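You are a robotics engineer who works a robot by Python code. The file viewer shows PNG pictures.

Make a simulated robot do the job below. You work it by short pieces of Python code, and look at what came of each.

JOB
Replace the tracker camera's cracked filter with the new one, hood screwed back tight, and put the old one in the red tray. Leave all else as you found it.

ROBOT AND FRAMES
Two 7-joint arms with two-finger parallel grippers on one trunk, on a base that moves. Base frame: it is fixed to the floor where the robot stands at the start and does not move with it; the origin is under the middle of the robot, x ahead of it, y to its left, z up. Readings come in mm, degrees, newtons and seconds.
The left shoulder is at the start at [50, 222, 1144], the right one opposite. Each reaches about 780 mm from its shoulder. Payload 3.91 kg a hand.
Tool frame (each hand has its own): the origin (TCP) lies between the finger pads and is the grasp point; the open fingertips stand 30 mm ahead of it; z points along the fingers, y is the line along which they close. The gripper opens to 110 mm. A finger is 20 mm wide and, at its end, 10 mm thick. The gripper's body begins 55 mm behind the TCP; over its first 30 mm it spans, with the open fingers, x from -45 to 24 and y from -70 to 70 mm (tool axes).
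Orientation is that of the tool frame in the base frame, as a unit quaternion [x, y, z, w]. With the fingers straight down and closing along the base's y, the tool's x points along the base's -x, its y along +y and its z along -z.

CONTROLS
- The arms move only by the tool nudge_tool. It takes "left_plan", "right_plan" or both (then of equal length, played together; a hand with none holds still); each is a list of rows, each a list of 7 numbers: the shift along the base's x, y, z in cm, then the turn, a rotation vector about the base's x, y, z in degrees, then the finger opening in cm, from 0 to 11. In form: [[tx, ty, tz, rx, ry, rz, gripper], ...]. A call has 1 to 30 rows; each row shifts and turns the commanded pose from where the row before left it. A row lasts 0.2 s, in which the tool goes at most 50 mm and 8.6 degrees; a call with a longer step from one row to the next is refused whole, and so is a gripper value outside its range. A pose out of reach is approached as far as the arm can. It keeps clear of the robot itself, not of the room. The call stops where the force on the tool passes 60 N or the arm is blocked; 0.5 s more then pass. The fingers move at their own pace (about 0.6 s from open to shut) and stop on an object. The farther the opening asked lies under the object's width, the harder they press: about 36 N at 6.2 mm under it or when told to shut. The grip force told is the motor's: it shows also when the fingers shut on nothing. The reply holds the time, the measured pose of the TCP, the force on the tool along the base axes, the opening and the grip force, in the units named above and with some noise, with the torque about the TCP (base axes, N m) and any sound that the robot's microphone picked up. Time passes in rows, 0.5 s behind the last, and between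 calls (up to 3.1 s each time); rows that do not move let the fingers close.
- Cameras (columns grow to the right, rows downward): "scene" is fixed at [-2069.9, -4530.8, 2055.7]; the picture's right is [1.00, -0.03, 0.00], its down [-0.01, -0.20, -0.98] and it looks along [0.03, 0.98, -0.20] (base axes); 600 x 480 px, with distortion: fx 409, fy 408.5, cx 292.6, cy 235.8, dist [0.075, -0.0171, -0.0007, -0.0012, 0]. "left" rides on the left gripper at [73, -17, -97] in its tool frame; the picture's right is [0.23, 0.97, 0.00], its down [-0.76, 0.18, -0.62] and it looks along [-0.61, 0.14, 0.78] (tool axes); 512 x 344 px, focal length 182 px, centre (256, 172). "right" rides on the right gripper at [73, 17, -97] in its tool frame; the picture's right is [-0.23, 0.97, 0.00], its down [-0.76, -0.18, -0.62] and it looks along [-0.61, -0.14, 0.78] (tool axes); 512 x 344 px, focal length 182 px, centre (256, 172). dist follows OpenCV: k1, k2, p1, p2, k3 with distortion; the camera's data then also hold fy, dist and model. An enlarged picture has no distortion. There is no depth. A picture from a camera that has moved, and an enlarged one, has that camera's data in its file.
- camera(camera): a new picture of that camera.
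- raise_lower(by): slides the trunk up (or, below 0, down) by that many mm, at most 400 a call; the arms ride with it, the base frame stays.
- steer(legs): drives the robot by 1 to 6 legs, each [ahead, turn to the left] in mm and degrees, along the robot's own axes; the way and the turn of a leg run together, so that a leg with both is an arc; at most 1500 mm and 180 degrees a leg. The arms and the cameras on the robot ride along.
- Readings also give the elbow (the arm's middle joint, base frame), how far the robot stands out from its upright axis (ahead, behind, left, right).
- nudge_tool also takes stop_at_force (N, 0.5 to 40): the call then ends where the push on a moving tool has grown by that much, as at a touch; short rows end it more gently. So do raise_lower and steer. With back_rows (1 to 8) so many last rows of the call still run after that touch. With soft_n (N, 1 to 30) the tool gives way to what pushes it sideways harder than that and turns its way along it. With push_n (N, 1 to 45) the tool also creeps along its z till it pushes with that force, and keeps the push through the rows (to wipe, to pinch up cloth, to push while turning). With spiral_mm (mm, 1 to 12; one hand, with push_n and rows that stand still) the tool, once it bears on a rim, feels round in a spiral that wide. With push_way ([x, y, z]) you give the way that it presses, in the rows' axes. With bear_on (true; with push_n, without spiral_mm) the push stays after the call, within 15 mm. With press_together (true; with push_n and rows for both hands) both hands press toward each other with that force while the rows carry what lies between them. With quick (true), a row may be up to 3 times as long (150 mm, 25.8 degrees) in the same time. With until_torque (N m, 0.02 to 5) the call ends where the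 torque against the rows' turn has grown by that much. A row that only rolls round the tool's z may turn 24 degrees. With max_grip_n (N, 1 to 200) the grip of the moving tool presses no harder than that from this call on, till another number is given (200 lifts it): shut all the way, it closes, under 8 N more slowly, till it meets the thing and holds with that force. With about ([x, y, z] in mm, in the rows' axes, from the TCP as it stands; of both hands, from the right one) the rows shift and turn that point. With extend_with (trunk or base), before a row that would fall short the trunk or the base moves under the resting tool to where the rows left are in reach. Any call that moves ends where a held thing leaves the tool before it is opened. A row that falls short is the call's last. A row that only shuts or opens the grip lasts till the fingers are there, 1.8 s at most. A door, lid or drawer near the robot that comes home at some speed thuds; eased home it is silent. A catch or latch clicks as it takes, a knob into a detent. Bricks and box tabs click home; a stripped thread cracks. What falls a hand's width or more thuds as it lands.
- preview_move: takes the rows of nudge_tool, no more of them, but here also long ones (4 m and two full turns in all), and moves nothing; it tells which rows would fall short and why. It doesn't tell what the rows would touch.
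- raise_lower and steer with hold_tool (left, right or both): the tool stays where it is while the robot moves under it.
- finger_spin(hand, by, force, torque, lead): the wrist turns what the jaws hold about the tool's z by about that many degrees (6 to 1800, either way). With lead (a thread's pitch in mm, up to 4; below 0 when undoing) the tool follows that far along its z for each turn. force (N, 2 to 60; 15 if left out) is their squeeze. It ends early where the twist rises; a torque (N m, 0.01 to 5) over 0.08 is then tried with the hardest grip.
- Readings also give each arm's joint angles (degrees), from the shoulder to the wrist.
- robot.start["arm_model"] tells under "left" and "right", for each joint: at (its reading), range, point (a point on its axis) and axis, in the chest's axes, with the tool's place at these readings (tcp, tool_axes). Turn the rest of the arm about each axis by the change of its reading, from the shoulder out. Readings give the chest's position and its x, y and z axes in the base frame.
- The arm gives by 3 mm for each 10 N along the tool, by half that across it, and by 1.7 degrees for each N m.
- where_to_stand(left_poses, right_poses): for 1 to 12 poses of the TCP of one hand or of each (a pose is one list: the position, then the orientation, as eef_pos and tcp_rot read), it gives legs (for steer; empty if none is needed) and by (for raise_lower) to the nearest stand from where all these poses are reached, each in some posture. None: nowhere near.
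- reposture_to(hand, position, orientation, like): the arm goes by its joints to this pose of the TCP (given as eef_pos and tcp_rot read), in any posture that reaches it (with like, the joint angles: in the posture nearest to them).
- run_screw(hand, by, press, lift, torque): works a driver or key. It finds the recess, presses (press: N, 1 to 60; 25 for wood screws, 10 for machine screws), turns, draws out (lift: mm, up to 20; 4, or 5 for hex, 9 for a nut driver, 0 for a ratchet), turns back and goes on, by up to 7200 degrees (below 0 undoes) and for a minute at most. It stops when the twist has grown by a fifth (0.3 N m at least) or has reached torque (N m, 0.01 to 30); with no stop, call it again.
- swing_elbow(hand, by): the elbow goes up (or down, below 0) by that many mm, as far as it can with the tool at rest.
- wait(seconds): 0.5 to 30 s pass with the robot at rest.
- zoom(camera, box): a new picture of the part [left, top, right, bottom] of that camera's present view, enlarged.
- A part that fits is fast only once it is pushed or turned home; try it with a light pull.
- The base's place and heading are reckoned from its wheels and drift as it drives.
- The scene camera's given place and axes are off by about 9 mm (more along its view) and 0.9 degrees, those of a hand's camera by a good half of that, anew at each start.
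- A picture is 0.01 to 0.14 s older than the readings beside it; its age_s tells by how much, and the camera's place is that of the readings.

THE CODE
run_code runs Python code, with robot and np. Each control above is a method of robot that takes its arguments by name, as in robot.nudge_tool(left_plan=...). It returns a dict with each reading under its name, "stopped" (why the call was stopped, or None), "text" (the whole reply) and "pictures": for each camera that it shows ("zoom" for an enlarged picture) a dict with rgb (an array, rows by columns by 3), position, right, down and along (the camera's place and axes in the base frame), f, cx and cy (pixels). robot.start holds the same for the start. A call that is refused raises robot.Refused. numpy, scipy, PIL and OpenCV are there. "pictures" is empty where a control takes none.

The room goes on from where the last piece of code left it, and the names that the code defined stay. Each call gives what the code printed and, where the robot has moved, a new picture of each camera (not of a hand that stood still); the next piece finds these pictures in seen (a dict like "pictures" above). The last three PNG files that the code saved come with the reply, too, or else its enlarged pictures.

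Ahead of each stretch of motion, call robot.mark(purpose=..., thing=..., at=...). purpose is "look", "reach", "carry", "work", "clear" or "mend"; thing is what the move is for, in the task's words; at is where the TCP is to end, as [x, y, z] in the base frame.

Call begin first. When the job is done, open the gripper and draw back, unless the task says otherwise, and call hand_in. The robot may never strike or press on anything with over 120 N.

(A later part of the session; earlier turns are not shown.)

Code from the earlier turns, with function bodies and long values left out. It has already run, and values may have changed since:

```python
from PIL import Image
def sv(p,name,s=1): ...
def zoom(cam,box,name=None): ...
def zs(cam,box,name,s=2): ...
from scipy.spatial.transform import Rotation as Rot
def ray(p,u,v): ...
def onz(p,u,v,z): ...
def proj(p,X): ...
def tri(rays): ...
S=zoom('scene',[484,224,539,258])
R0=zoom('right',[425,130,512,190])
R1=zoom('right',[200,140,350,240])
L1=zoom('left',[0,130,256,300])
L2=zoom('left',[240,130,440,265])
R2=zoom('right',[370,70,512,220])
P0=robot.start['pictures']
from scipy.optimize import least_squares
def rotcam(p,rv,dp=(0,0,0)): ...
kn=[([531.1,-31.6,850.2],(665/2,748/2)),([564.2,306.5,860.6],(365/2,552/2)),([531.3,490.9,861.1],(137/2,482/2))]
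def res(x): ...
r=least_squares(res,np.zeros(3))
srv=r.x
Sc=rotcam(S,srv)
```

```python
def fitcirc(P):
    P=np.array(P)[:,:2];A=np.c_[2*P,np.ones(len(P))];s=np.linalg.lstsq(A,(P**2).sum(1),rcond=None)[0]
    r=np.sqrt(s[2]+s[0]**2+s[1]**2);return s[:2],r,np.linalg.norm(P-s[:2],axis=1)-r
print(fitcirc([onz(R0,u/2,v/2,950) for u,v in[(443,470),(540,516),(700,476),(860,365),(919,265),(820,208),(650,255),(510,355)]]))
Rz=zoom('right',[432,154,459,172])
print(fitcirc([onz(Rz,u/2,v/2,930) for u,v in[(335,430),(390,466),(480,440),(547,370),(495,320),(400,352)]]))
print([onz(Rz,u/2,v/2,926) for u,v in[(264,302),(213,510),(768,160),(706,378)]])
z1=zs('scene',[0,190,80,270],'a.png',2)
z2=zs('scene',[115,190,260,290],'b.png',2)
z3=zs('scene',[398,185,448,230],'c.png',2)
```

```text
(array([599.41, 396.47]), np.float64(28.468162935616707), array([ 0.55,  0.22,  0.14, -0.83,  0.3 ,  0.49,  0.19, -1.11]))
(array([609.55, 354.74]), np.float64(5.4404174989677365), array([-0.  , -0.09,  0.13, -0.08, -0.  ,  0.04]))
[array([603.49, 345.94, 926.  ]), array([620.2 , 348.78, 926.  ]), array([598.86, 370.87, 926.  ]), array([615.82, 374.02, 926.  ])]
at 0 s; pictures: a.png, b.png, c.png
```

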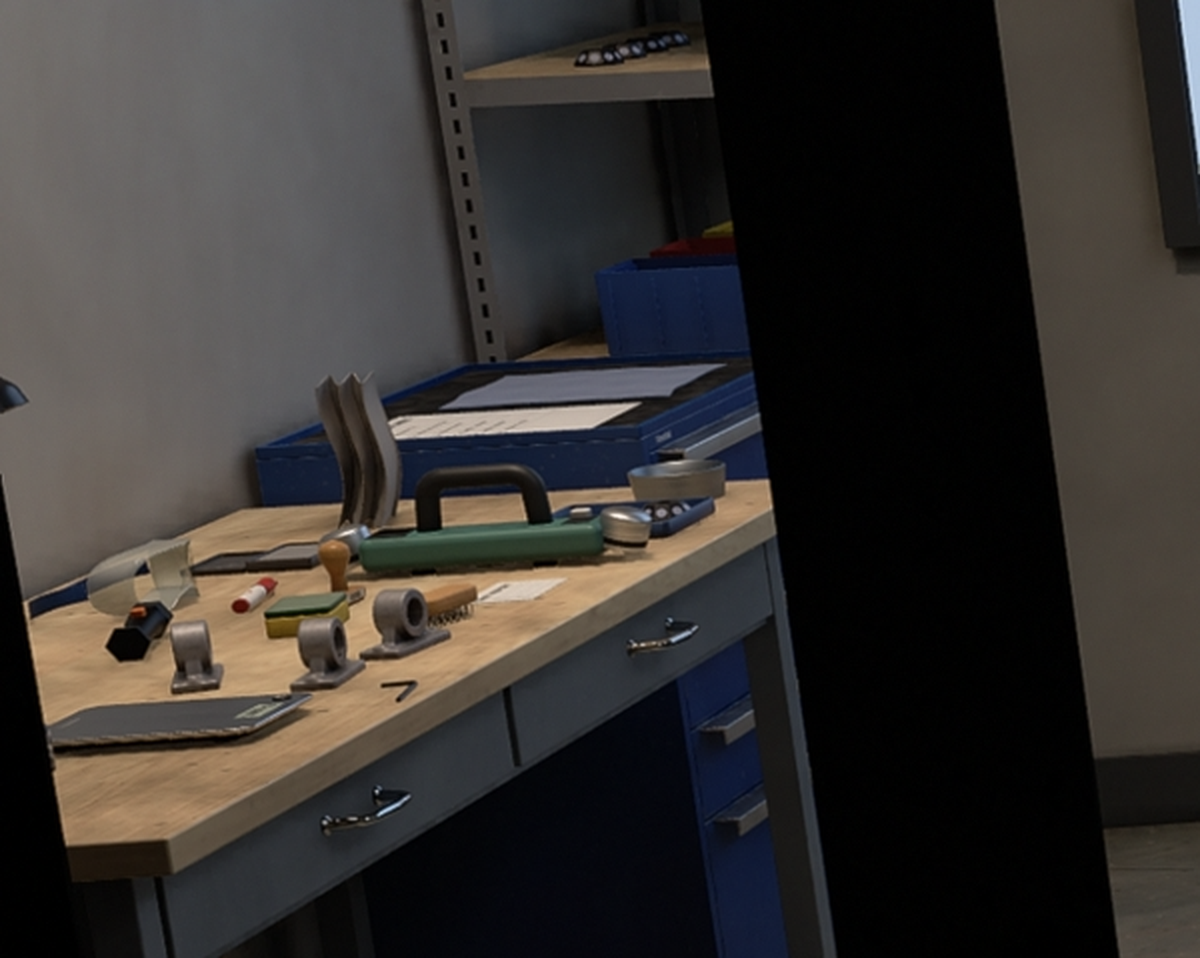

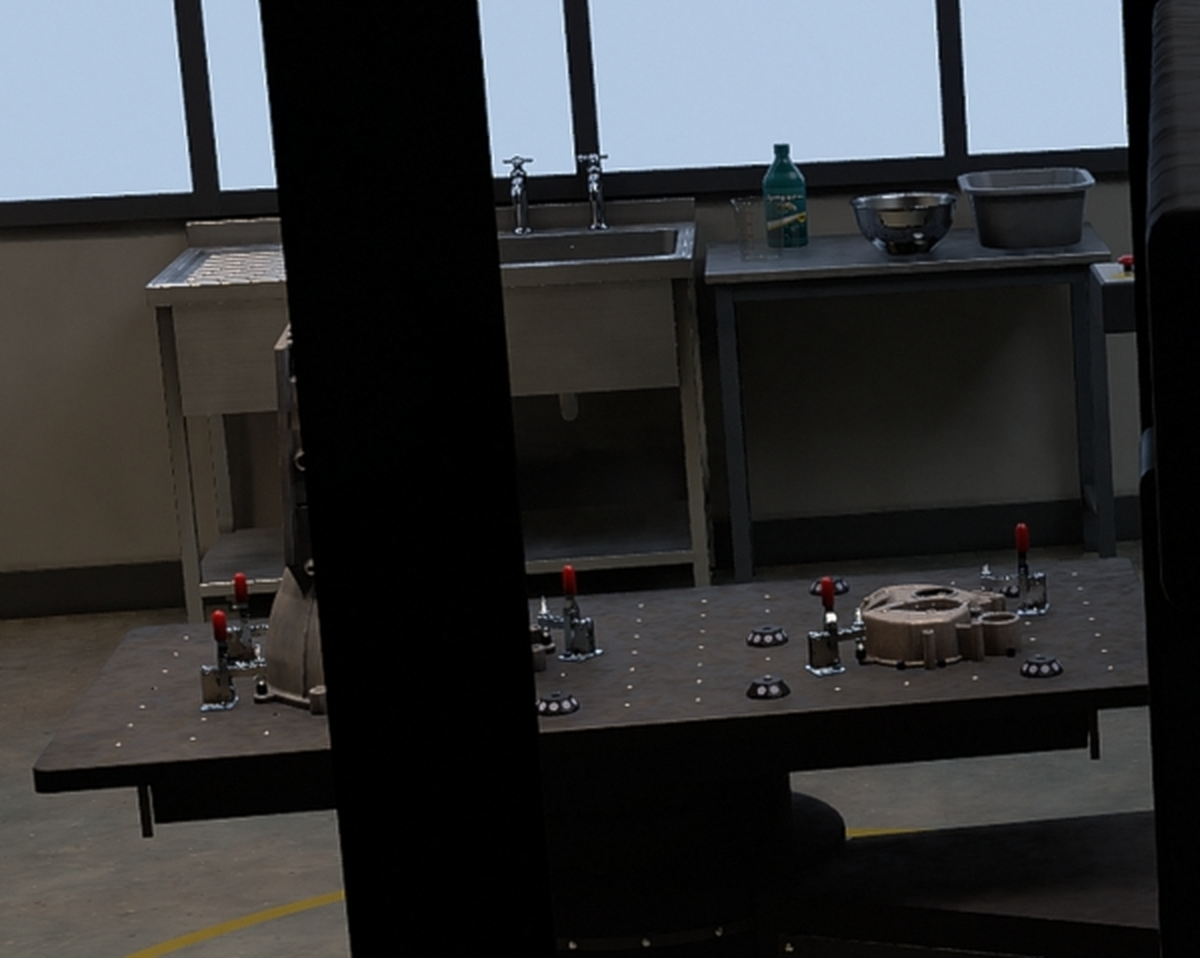

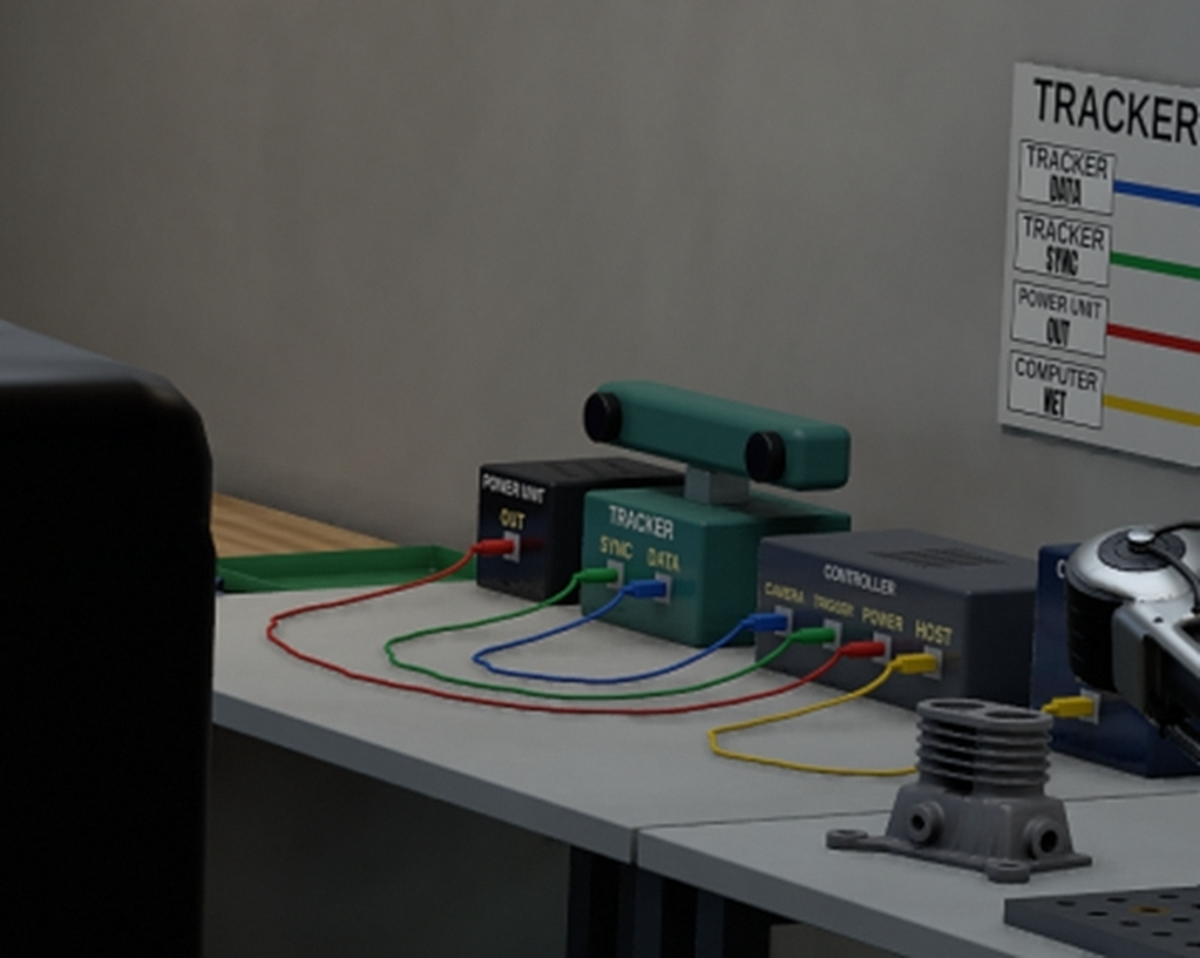

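```python
import cv2
th=np.radians(10.7); n_=np.array([np.cos(th),np.sin(th),0]); t_=np.array([-np.sin(th),np.cos(th),0])
def ortho(p,c,z,half,px,nv=None,tv=None):
    nv=n_ if nv is None else nv; tv=t_ if tv is None else tv
    N=int(2*half*px); a=(np.arange(N)-N/2)/px
    A,B=np.meshgrid(a,a)
    X=np.array([c[0],c[1],z])-A[...,None]*tv-B[...,None]*nv
    uv=proj(p,X).astype(np.float32)
    w=(X-p['position'])@p['along']; uv[w<=0]=-100
    return cv2.remap(p['rgb'],uv[...,0],uv[...,1],cv2.INTER_CUBIC)
S2=rotcam(zoom('scene',[460,200,580,290]),srv)
c=850*n_+290*t_
ims=[ortho(p,c,843,500,0.5) for p in (S2,P0['right'],P0['left'])]
Image.fromarray(np.hstack(ims)).save('a.png')
zs('right',[400,160,512,330],'b.png',2)
zs('scene',[0,232,40,262],'c.png',2);
```

```text
at 0 s; pictures: a.png, b.png, c.png
```

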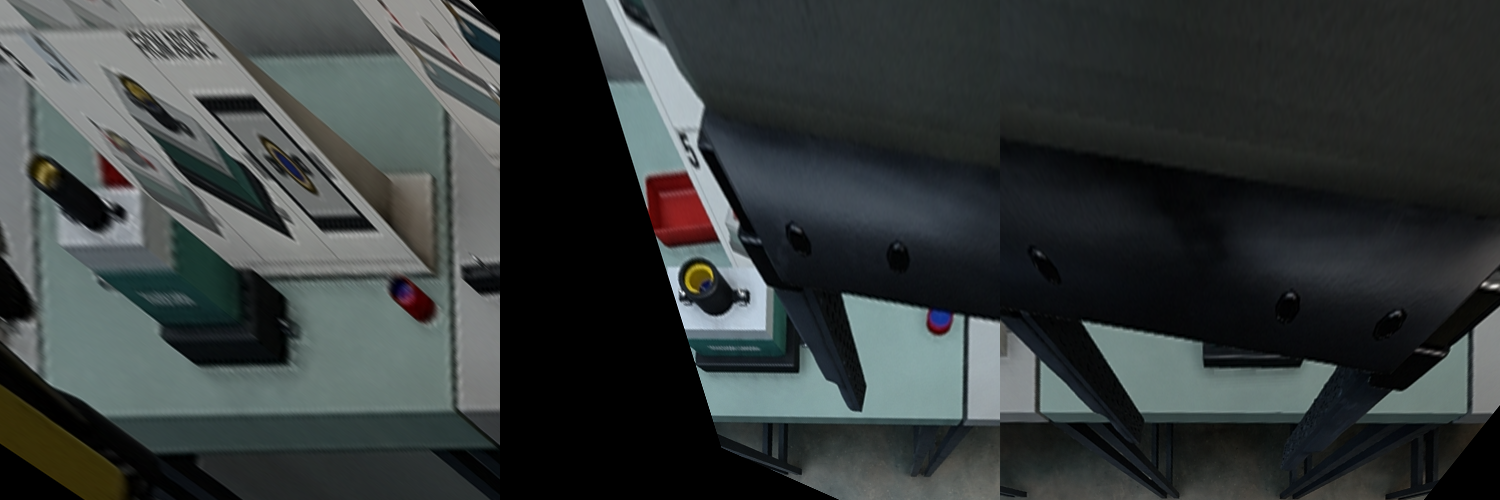

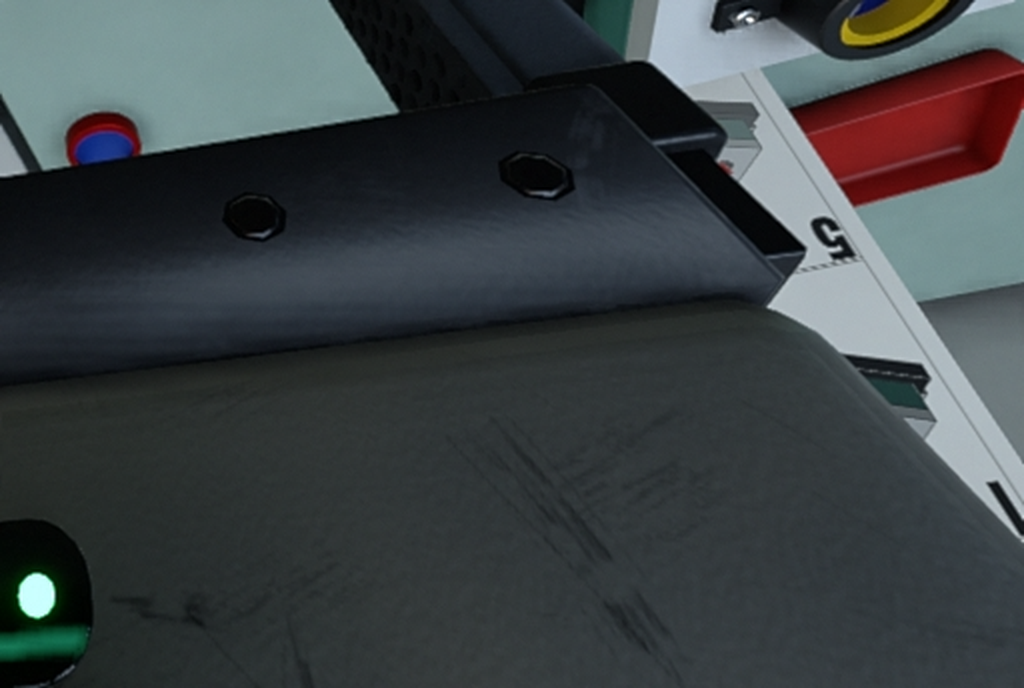

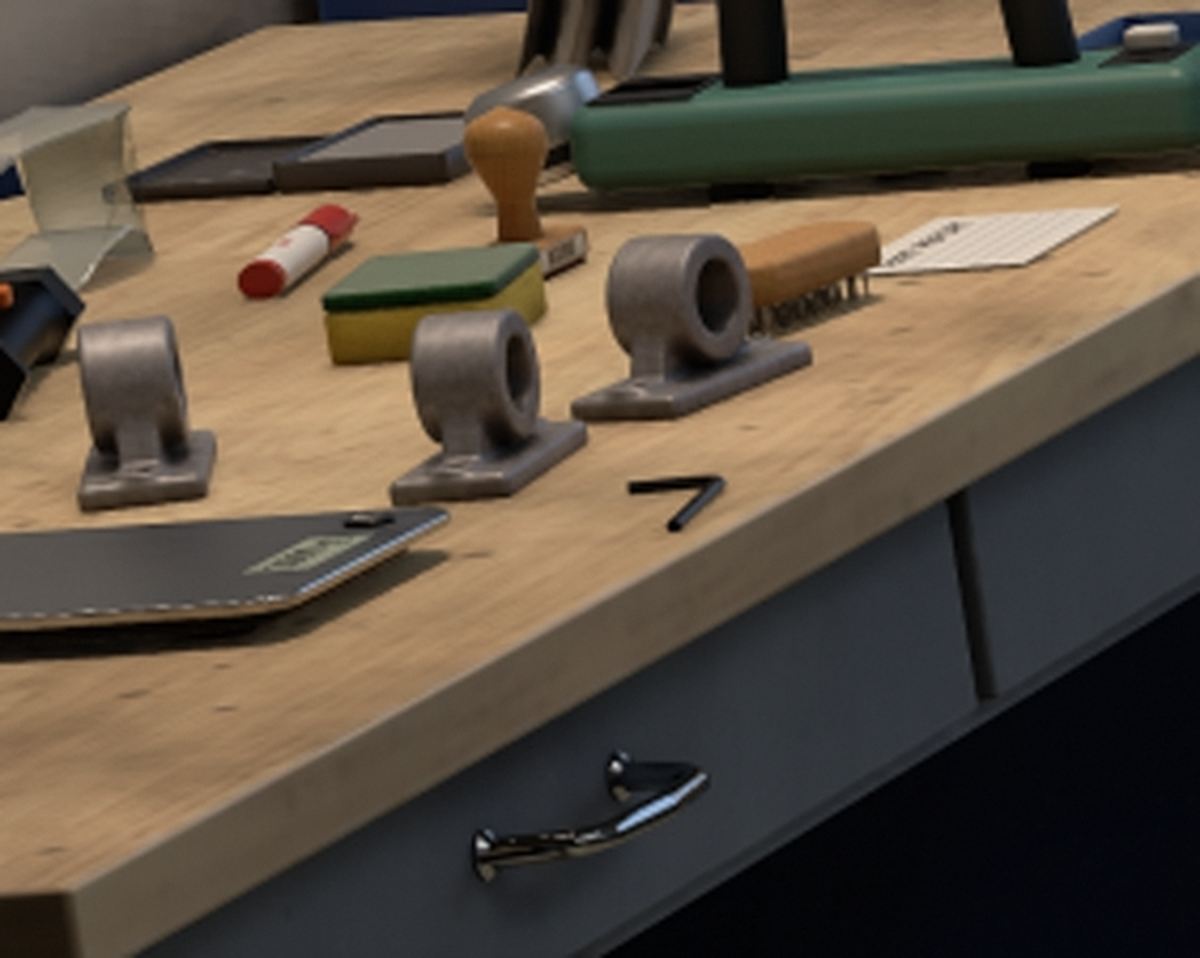

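```python
def sim(legs,x=-2.3,y=0.6,h=-0.1):
    h=np.radians(h)
    for d,a in legs:
        a=np.radians(a)
        c=d*np.sinc(a/2/np.pi); x+=c*np.cos(h+a/2); y+=c*np.sin(h+a/2); h+=a
    return np.array([x,y,np.degrees(h)])
goal=285*n_+150*t_
f=lambda v:[[60,v[0]],[v[1],0],[60,10.8-v[0]]]
v=least_squares(lambda v:sim(f(v))[:2]-goal[:2],[40,200]).x
legs=[[float(round(a,1)),float(round(b,1))] for a,b in f(v)];print(legs,sim(legs))
robot.mark(purpose='reach',thing='tracker camera hood screws',at=[float(a) for a in (687*n_+188*t_+[0,0,1113])])
last=robot.steer(legs=legs);print(last['text'])
```

```text
[[60.0, 45.3], [210.6, 0.0], [60.0, -34.5]] [252.28 200.15  10.7 ]
time: 5.7
left_eef_pos: [443.0, 673.3, 1071.3]
left_tcp_rot: [-0.103, 0.995, 0.0, 0.001]
left_wrist_force: [0.5, -0.1, 0.5]
left_wrist_torque: [0.01, -0.02, 0.0]
left_opening: 110.1
left_gripper_force: 0.0
left_joint angles: [38.9, 110.8, -24.7, 122.3, 112.2, -94.5, 22.1]
left_elbow: [157.6, 705.0, 1231.6]
right_eef_pos: [643.0, 330.2, 1112.9]
right_tcp_rot: [-0.103, 0.995, 0.0, 0.0]
right_wrist_force: [0.7, 0.5, -0.1]
right_wrist_torque: [-0.02, 0.01, -0.01]
right_opening: 110.1
right_gripper_force: 0.0
right_joint angles: [98.8, 4.2, -70.3, 83.1, 96.8, -111.1, 81.7]
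right_elbow: [639.0, 62.0, 1196.2]
trunk travel left (down, up): [-386.0, 96.0]
robot x, y, heading: [257.2, 211.2, 11.8]
stands out: [447.0, 293.0, 572.0, 293.0]
chest position: [258.1, 211.3, 1143.7]
chest axes: [[0.9788, 0.2047, -0.0001], [-0.2047, 0.9788, 0.0001], [0.0001, -0.0001, 1.0]]
at 6 s; pictures: scene, right, left
```

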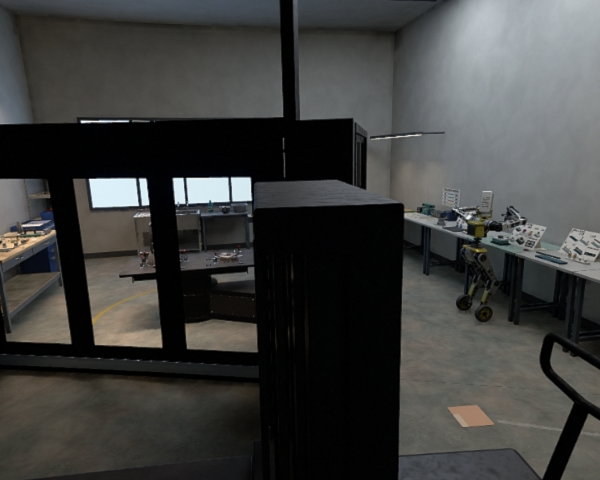

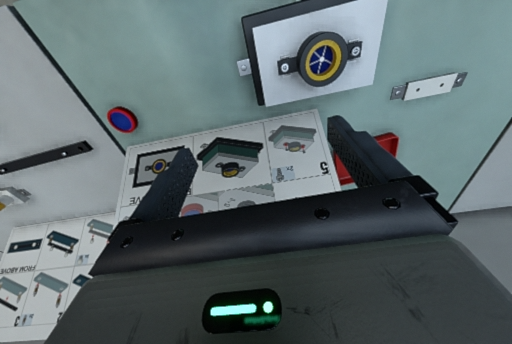

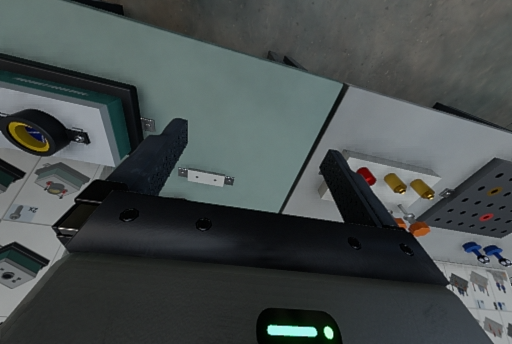

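```python
A_R=zs('right',[268,22,376,94],'a.png',2)
A_Rb=zs('right',[385,58,473,117],'b.png',2)
A_L=zs('left',[0,95,102,163],'c.png',2)
A_Lb=zoom('left',[165,148,253,207]); A=dict(seen)
```

```text
at 6 s; pictures: a.png, b.png, c.png
```

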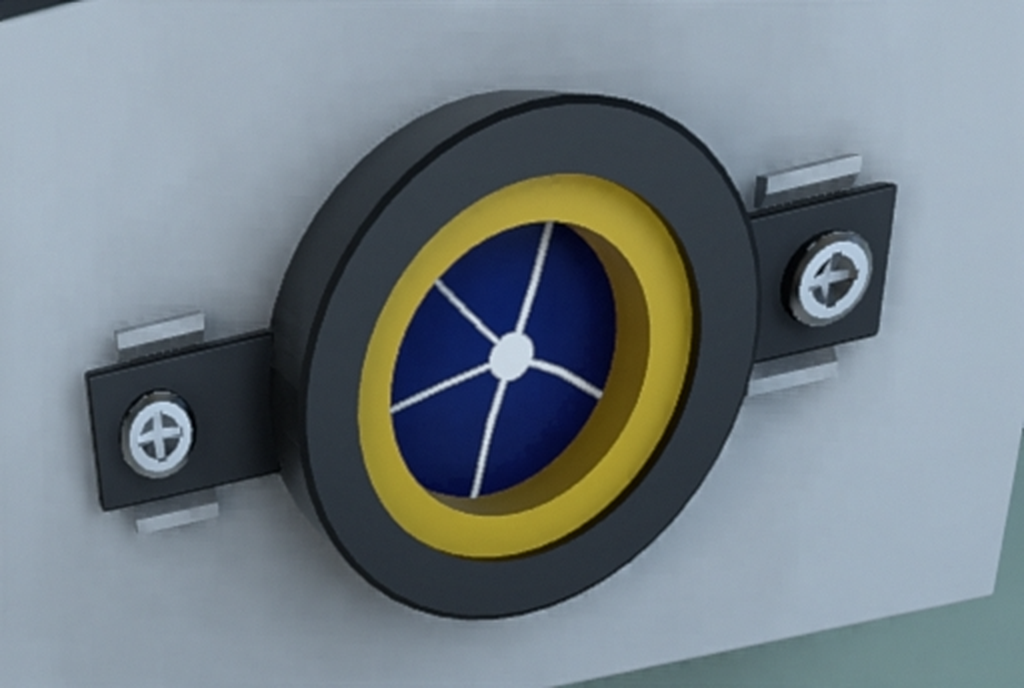

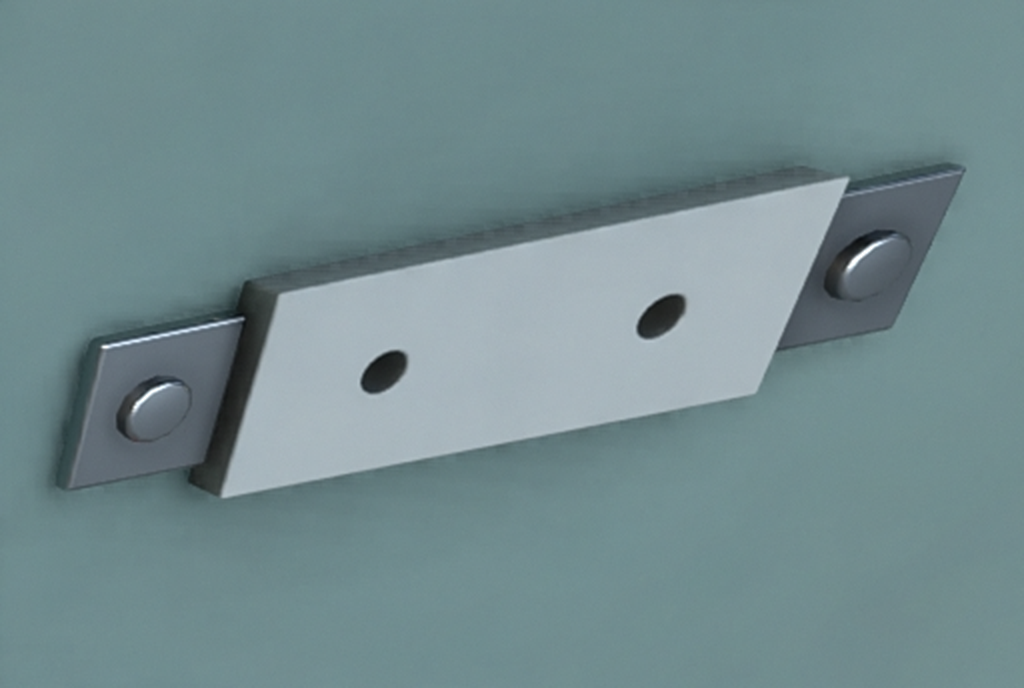

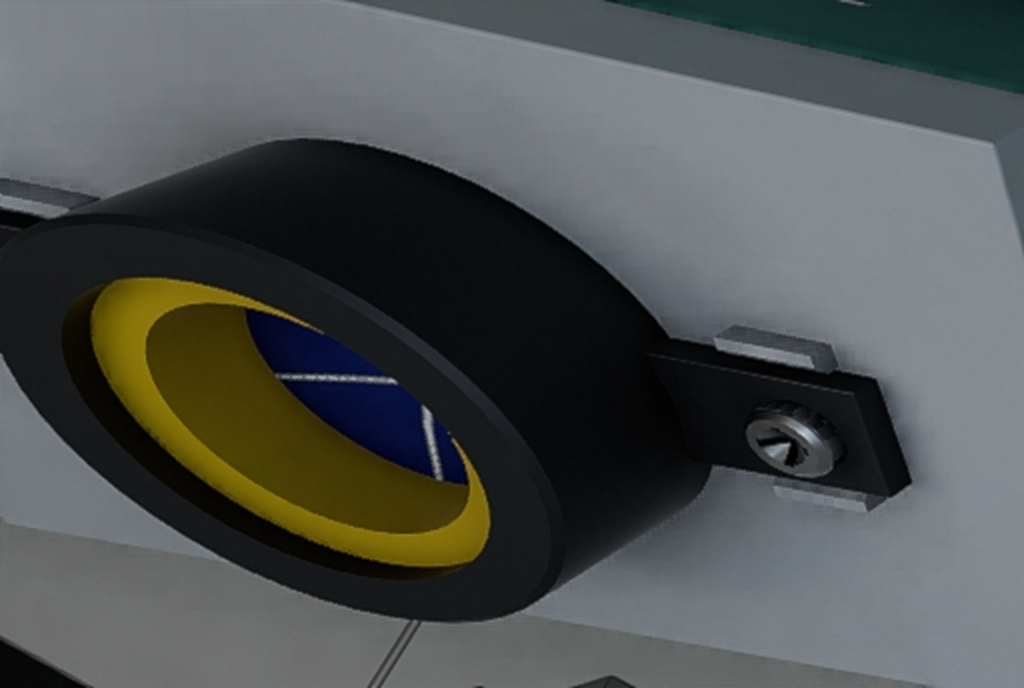

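```python
p=zoom('right',[255,110,345,190]);Image.fromarray(p['rgb'][::-1,::-1]).resize((p['rgb'].shape[1]*2,p['rgb'].shape[0]*2),Image.LANCZOS).save('a.png')
sv(A_Lb,'b.png',2)
A_Rf=zs('right',[80,90,166,148],'c.png',2)
```

```text
at 6 s; pictures: a.png, b.png, c.png
```

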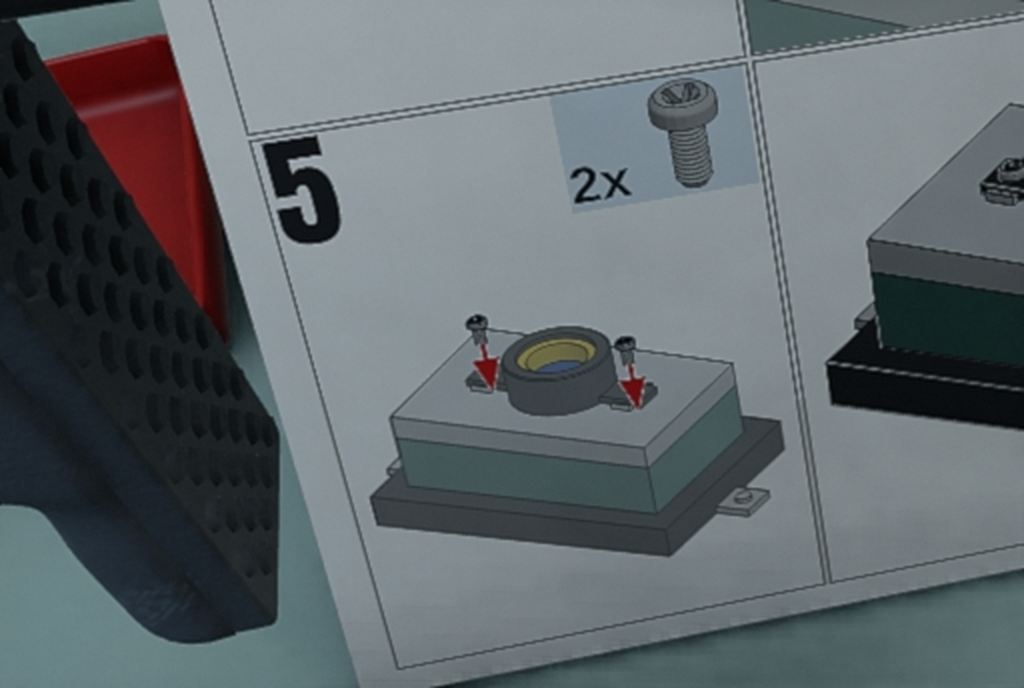

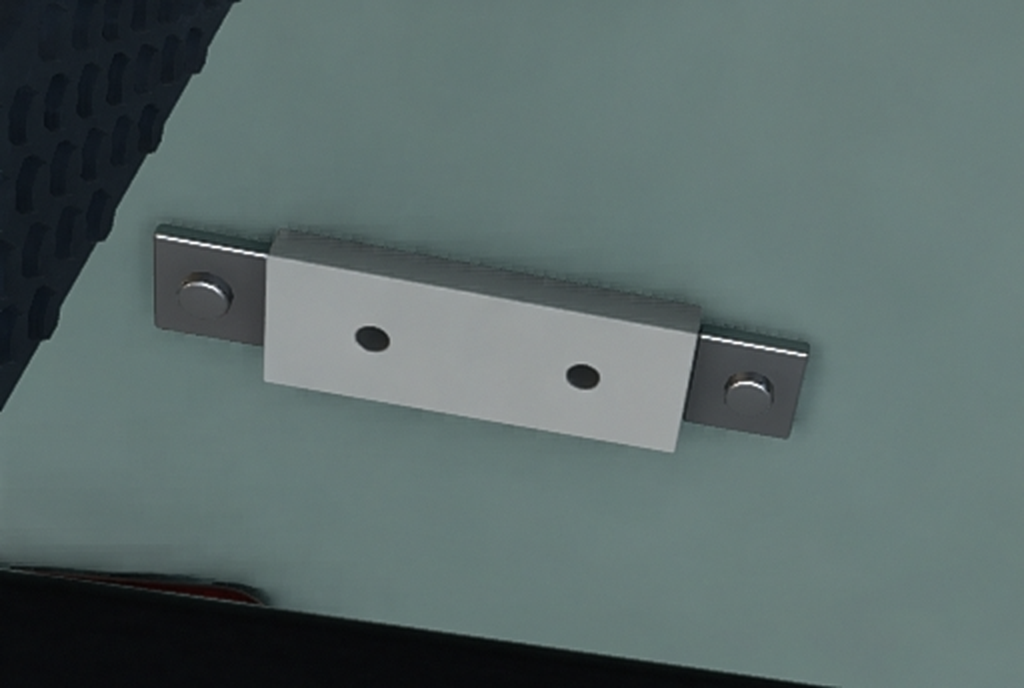

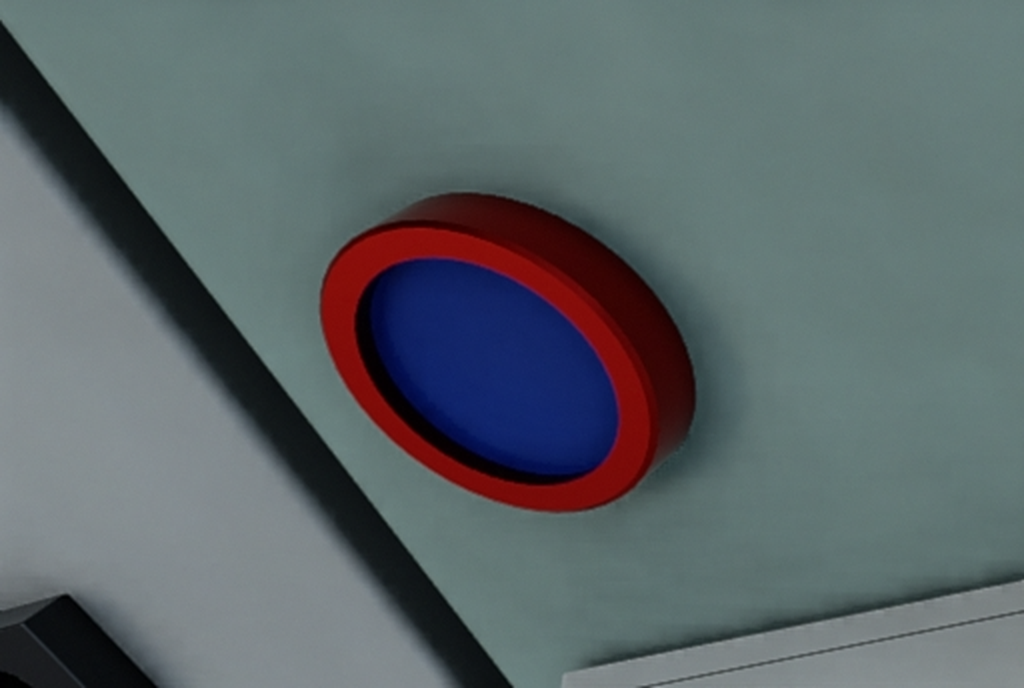

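```python
zs('scene',[440,195,540,270],'a.png',2)
p=zoom('scene',[0,236,22,254]);print({a:b for a,b in p.items() if a!='rgb'})
im=Image.fromarray((255*(p['rgb']/255)**0.6).astype(np.uint8));im.resize((im.width*2,im.height*2),Image.LANCZOS).save('b.png')
zs('right',[320,90,512,240],'c.png',2);
```

```text
{'position': array([-2069.9, -4530.8,  2055.7]), 'right': array([ 1.  , -0.03,  0.  ]), 'down': array([-0.01, -0.2 , -0.98]), 'along': array([ 0.03,  0.98, -0.2 ]), 'f': 6533.1, 'cx': 4656.9, 'cy': 94.4, 'age_s': 0.106}
at 6 s; pictures: a.png, b.png, c.png
```

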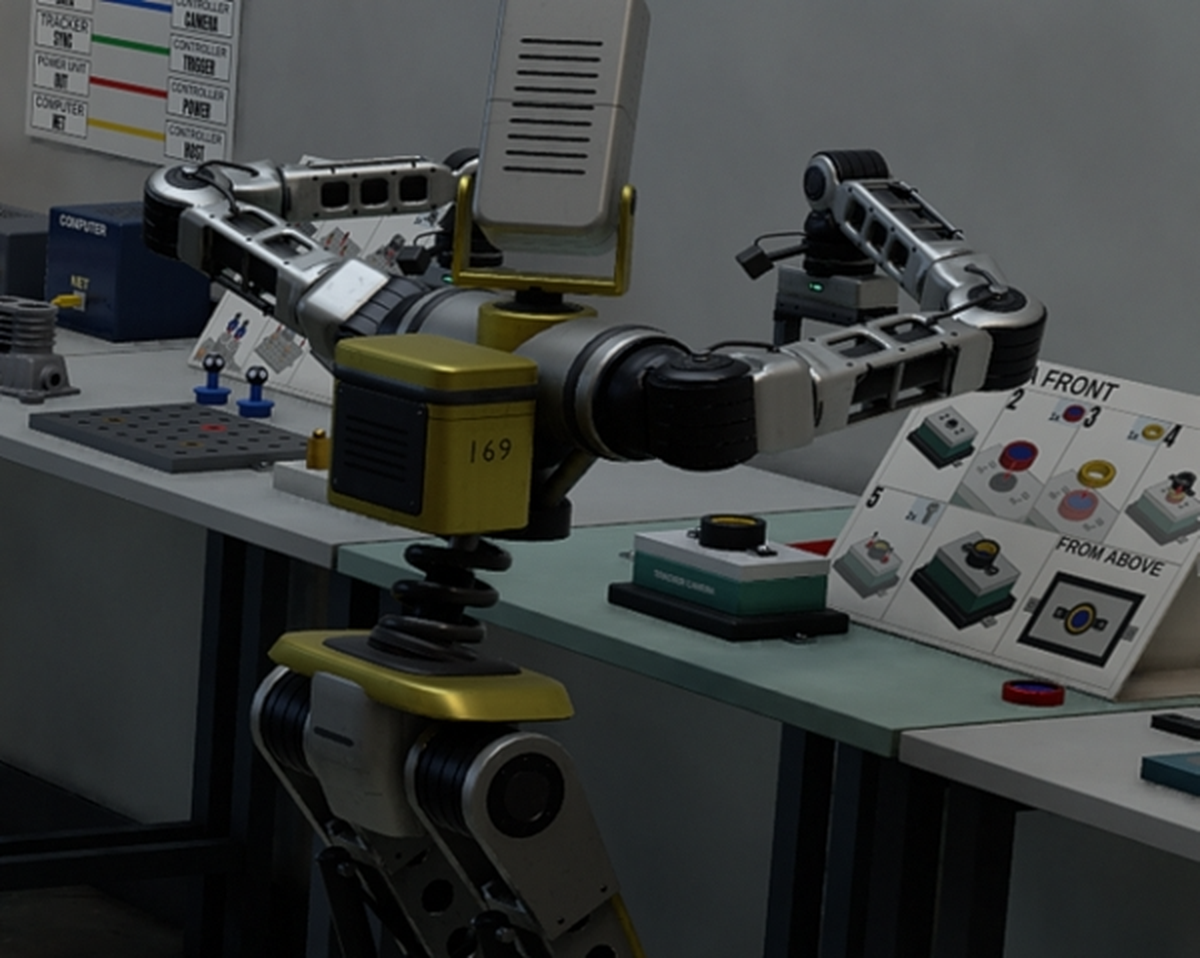

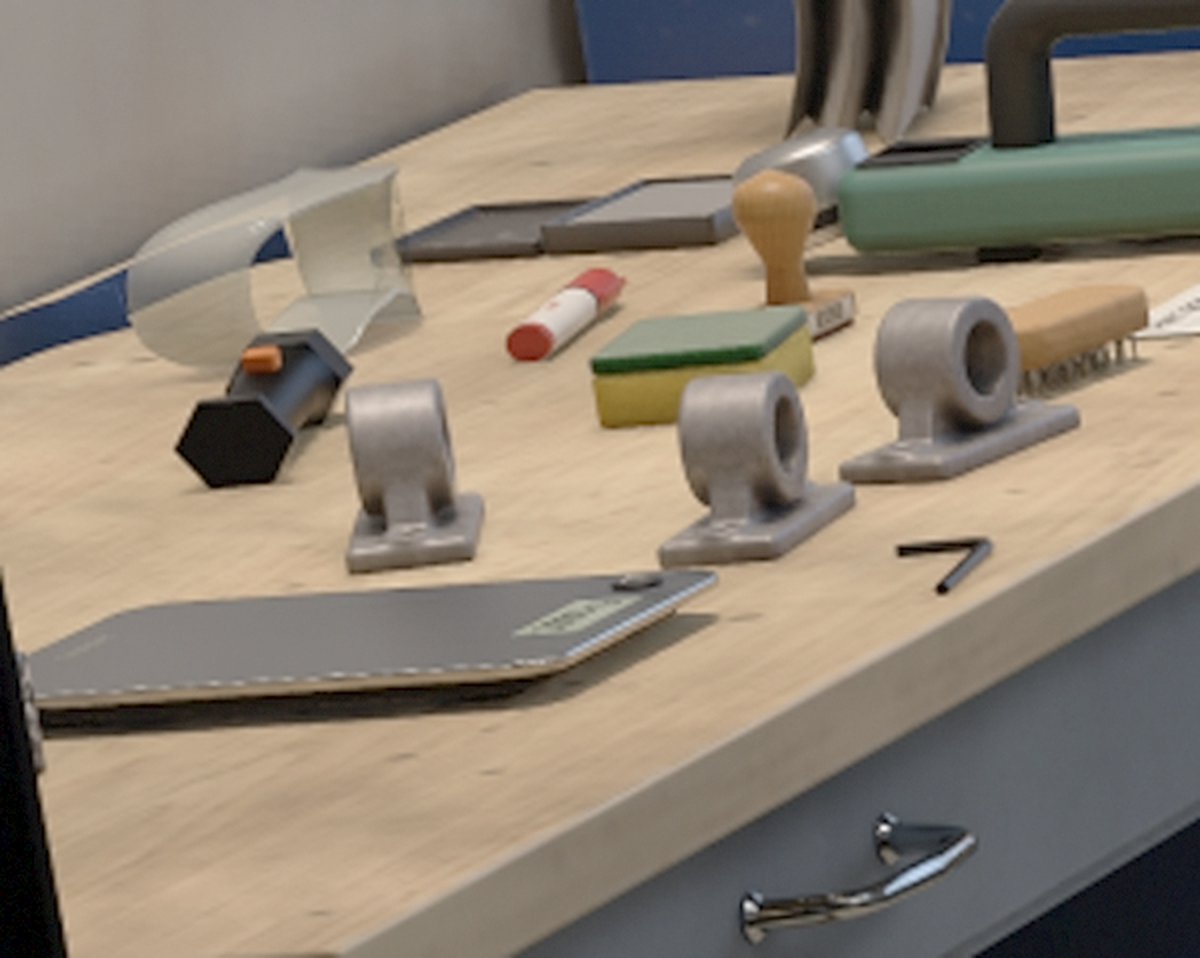

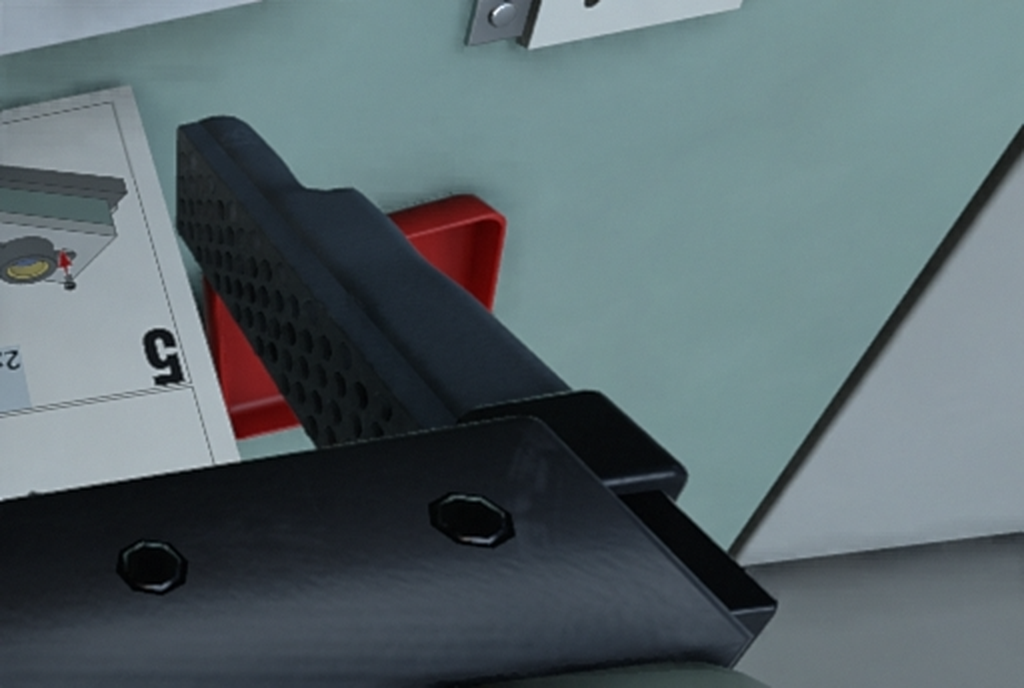

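```python
def zg(cam,box,name,s=2,g=0.6,flip=False):
    p=zoom(cam,box); a=(255*(p['rgb']/255)**g).astype(np.uint8)
    if flip:a=a[::-1,::-1]
    im=Image.fromarray(a);im.resize((int(im.width*s),int(im.height*s)),Image.LANCZOS).save(name);return p
zg('scene',[460,215,505,255],'a.png')
zg('scene',[0,170,130,340],'b.png')
zg('scene',[400,230,600,480],'c.png');
```

```text
at 6 s; pictures: a.png, b.png, c.png
```

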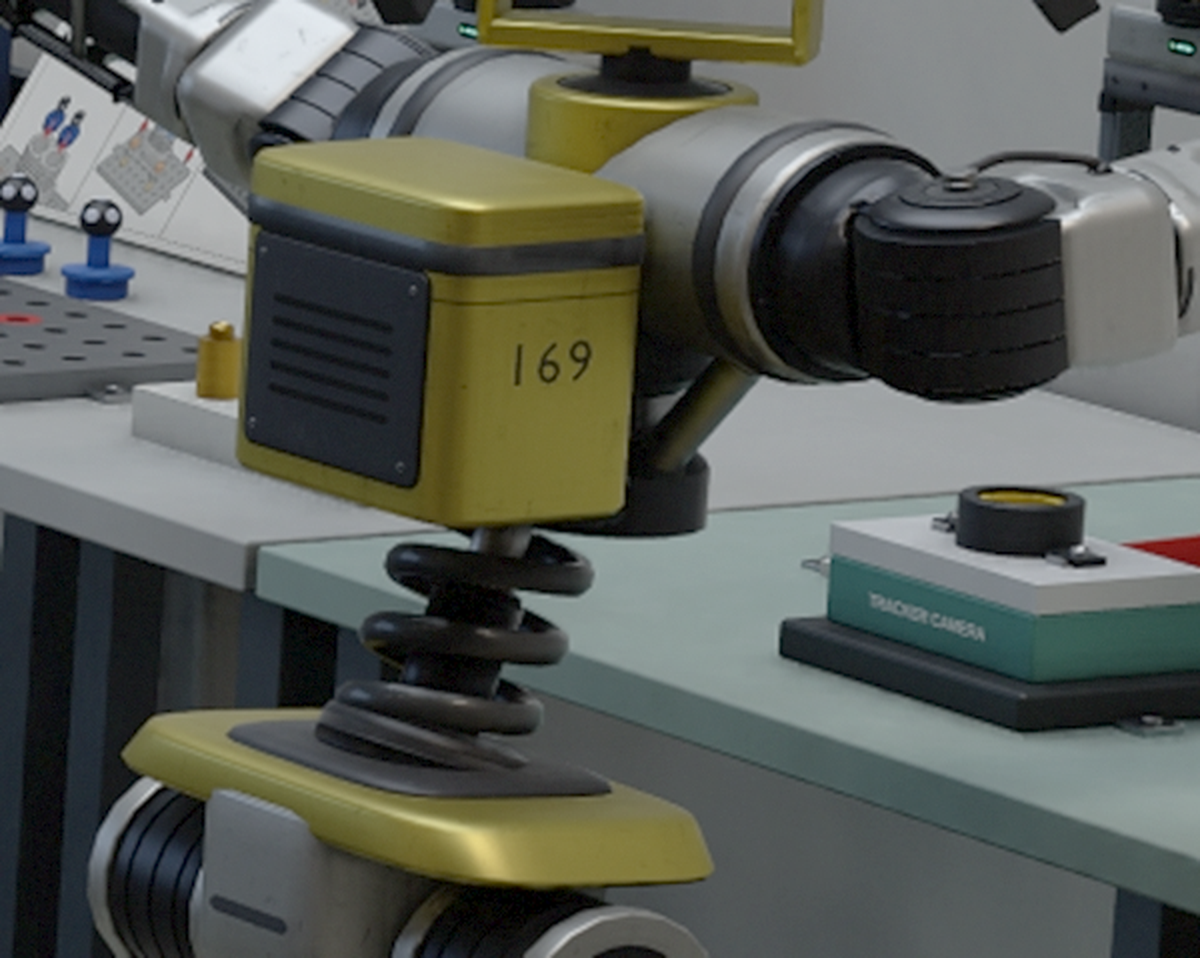

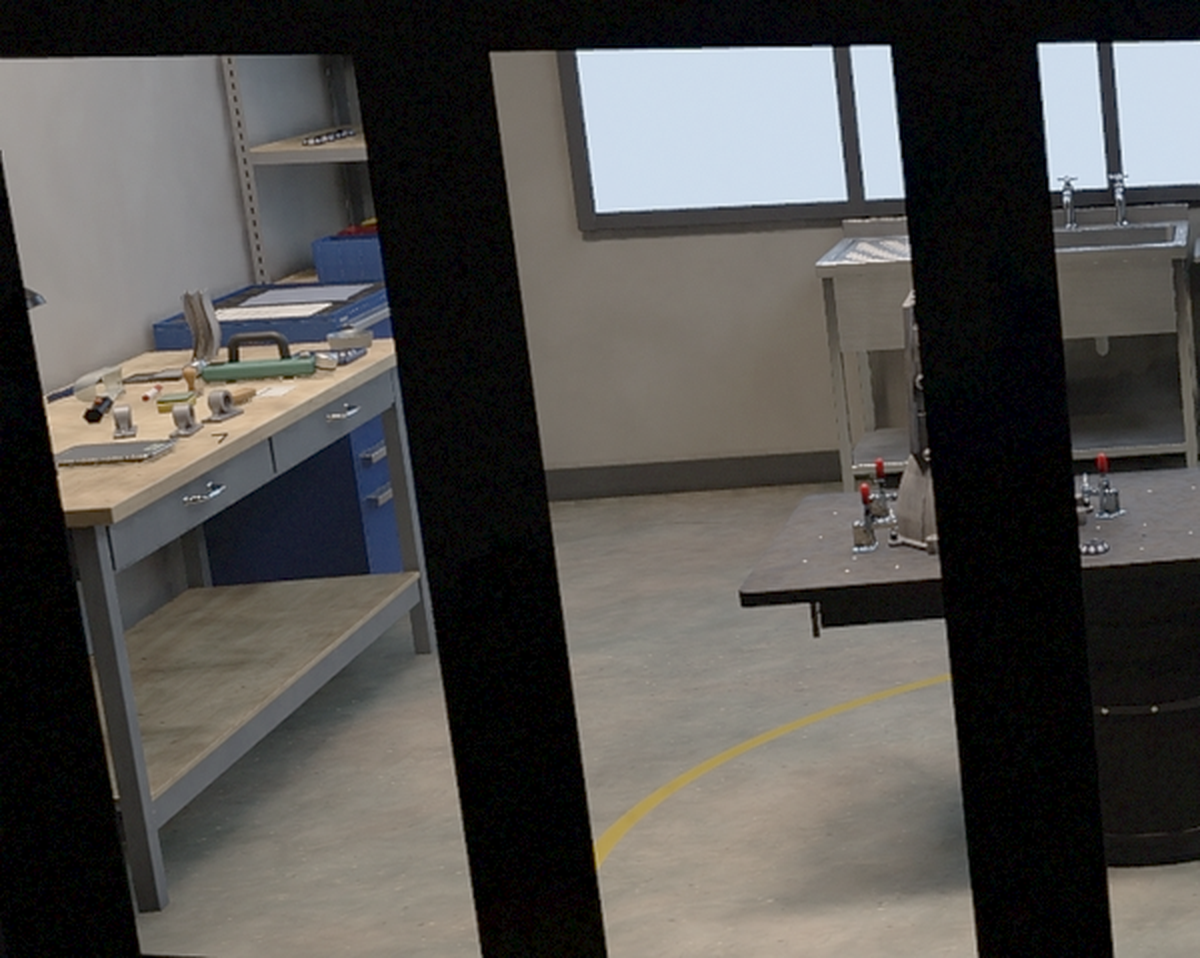

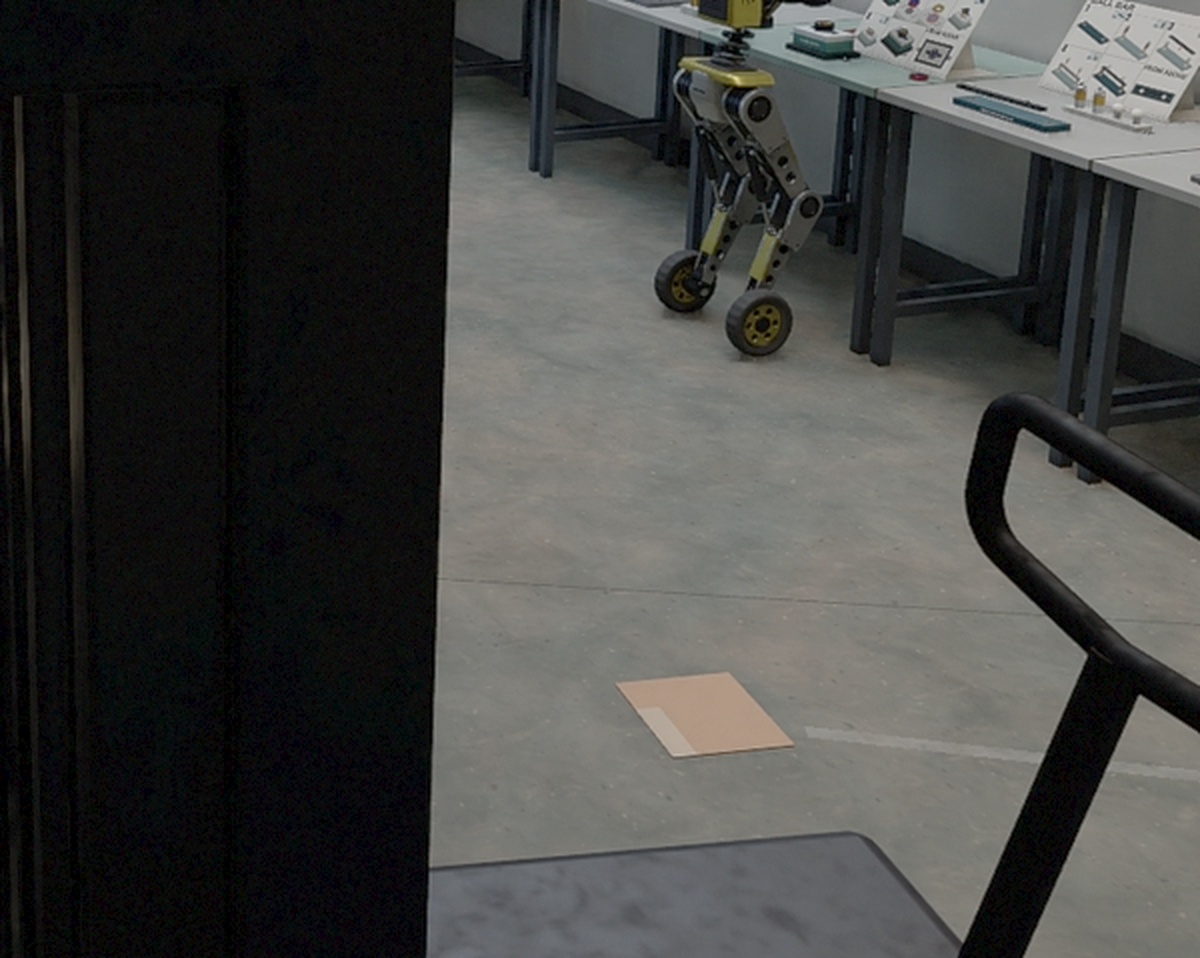

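```python
import time
def mosaic(cam,box=(0,0,512,344),k=4):
    w,h=512/k,344/k; tiles=[]
    for y in np.arange(box[1],box[3]-1,h):
        for x in np.arange(box[0],box[2]-1,w):
            x0=min(x,512-w);y0=min(y,344-h)
            tiles.append(zoom(cam,[float(x0),float(y0),float(x0+w),float(y0+h)]))
    f=tiles[0]['f'];out=np.zeros((344*k,512*k,3),np.uint8);cx,cy=256*k,172*k
    for t in tiles:
        s=f/t['f'];M=np.array([[s,0,cx-s*t['cx']],[0,s,cy-s*t['cy']]])
        cv2.warpAffine(t['rgb'],M,(512*k,344*k),dst=out,flags=cv2.INTER_LINEAR,borderMode=cv2.BORDER_TRANSPARENT)
    p={a:np.mean([t[a] for t in tiles],0) for a in('position','right','down','along')}
    p.update(rgb=out,f=f,cx=cx,cy=cy,cam=cam);p['sd']=np.std([t['position'] for t in tiles],0)
    p['t0']={a:tiles[0][a] for a in('f','cx','cy')}
    return p
t0=time.time()
V={}
V['R1']=mosaic('right',(0,0,512,258));V['L1']=mosaic('left')
V['R1']['st']=V['L1']['st']=last
print(time.time()-t0,V['R1']['sd'],V['R1']['t0'])
sv(V['R1'],'a.png',0.75);sv(V['L1'],'b.png',0.75)
r=robot.camera(camera='left');print(r['text'],r.keys())
```

```text
25.354086875915527 [0. 0. 0.] {'f': 728.3, 'cx': 1024.0, 'cy': 688.0}
taken dict_keys(['stopped', 'text', 'taken', 'pictures'])
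at 6 s; pictures: a.png, b.png
```

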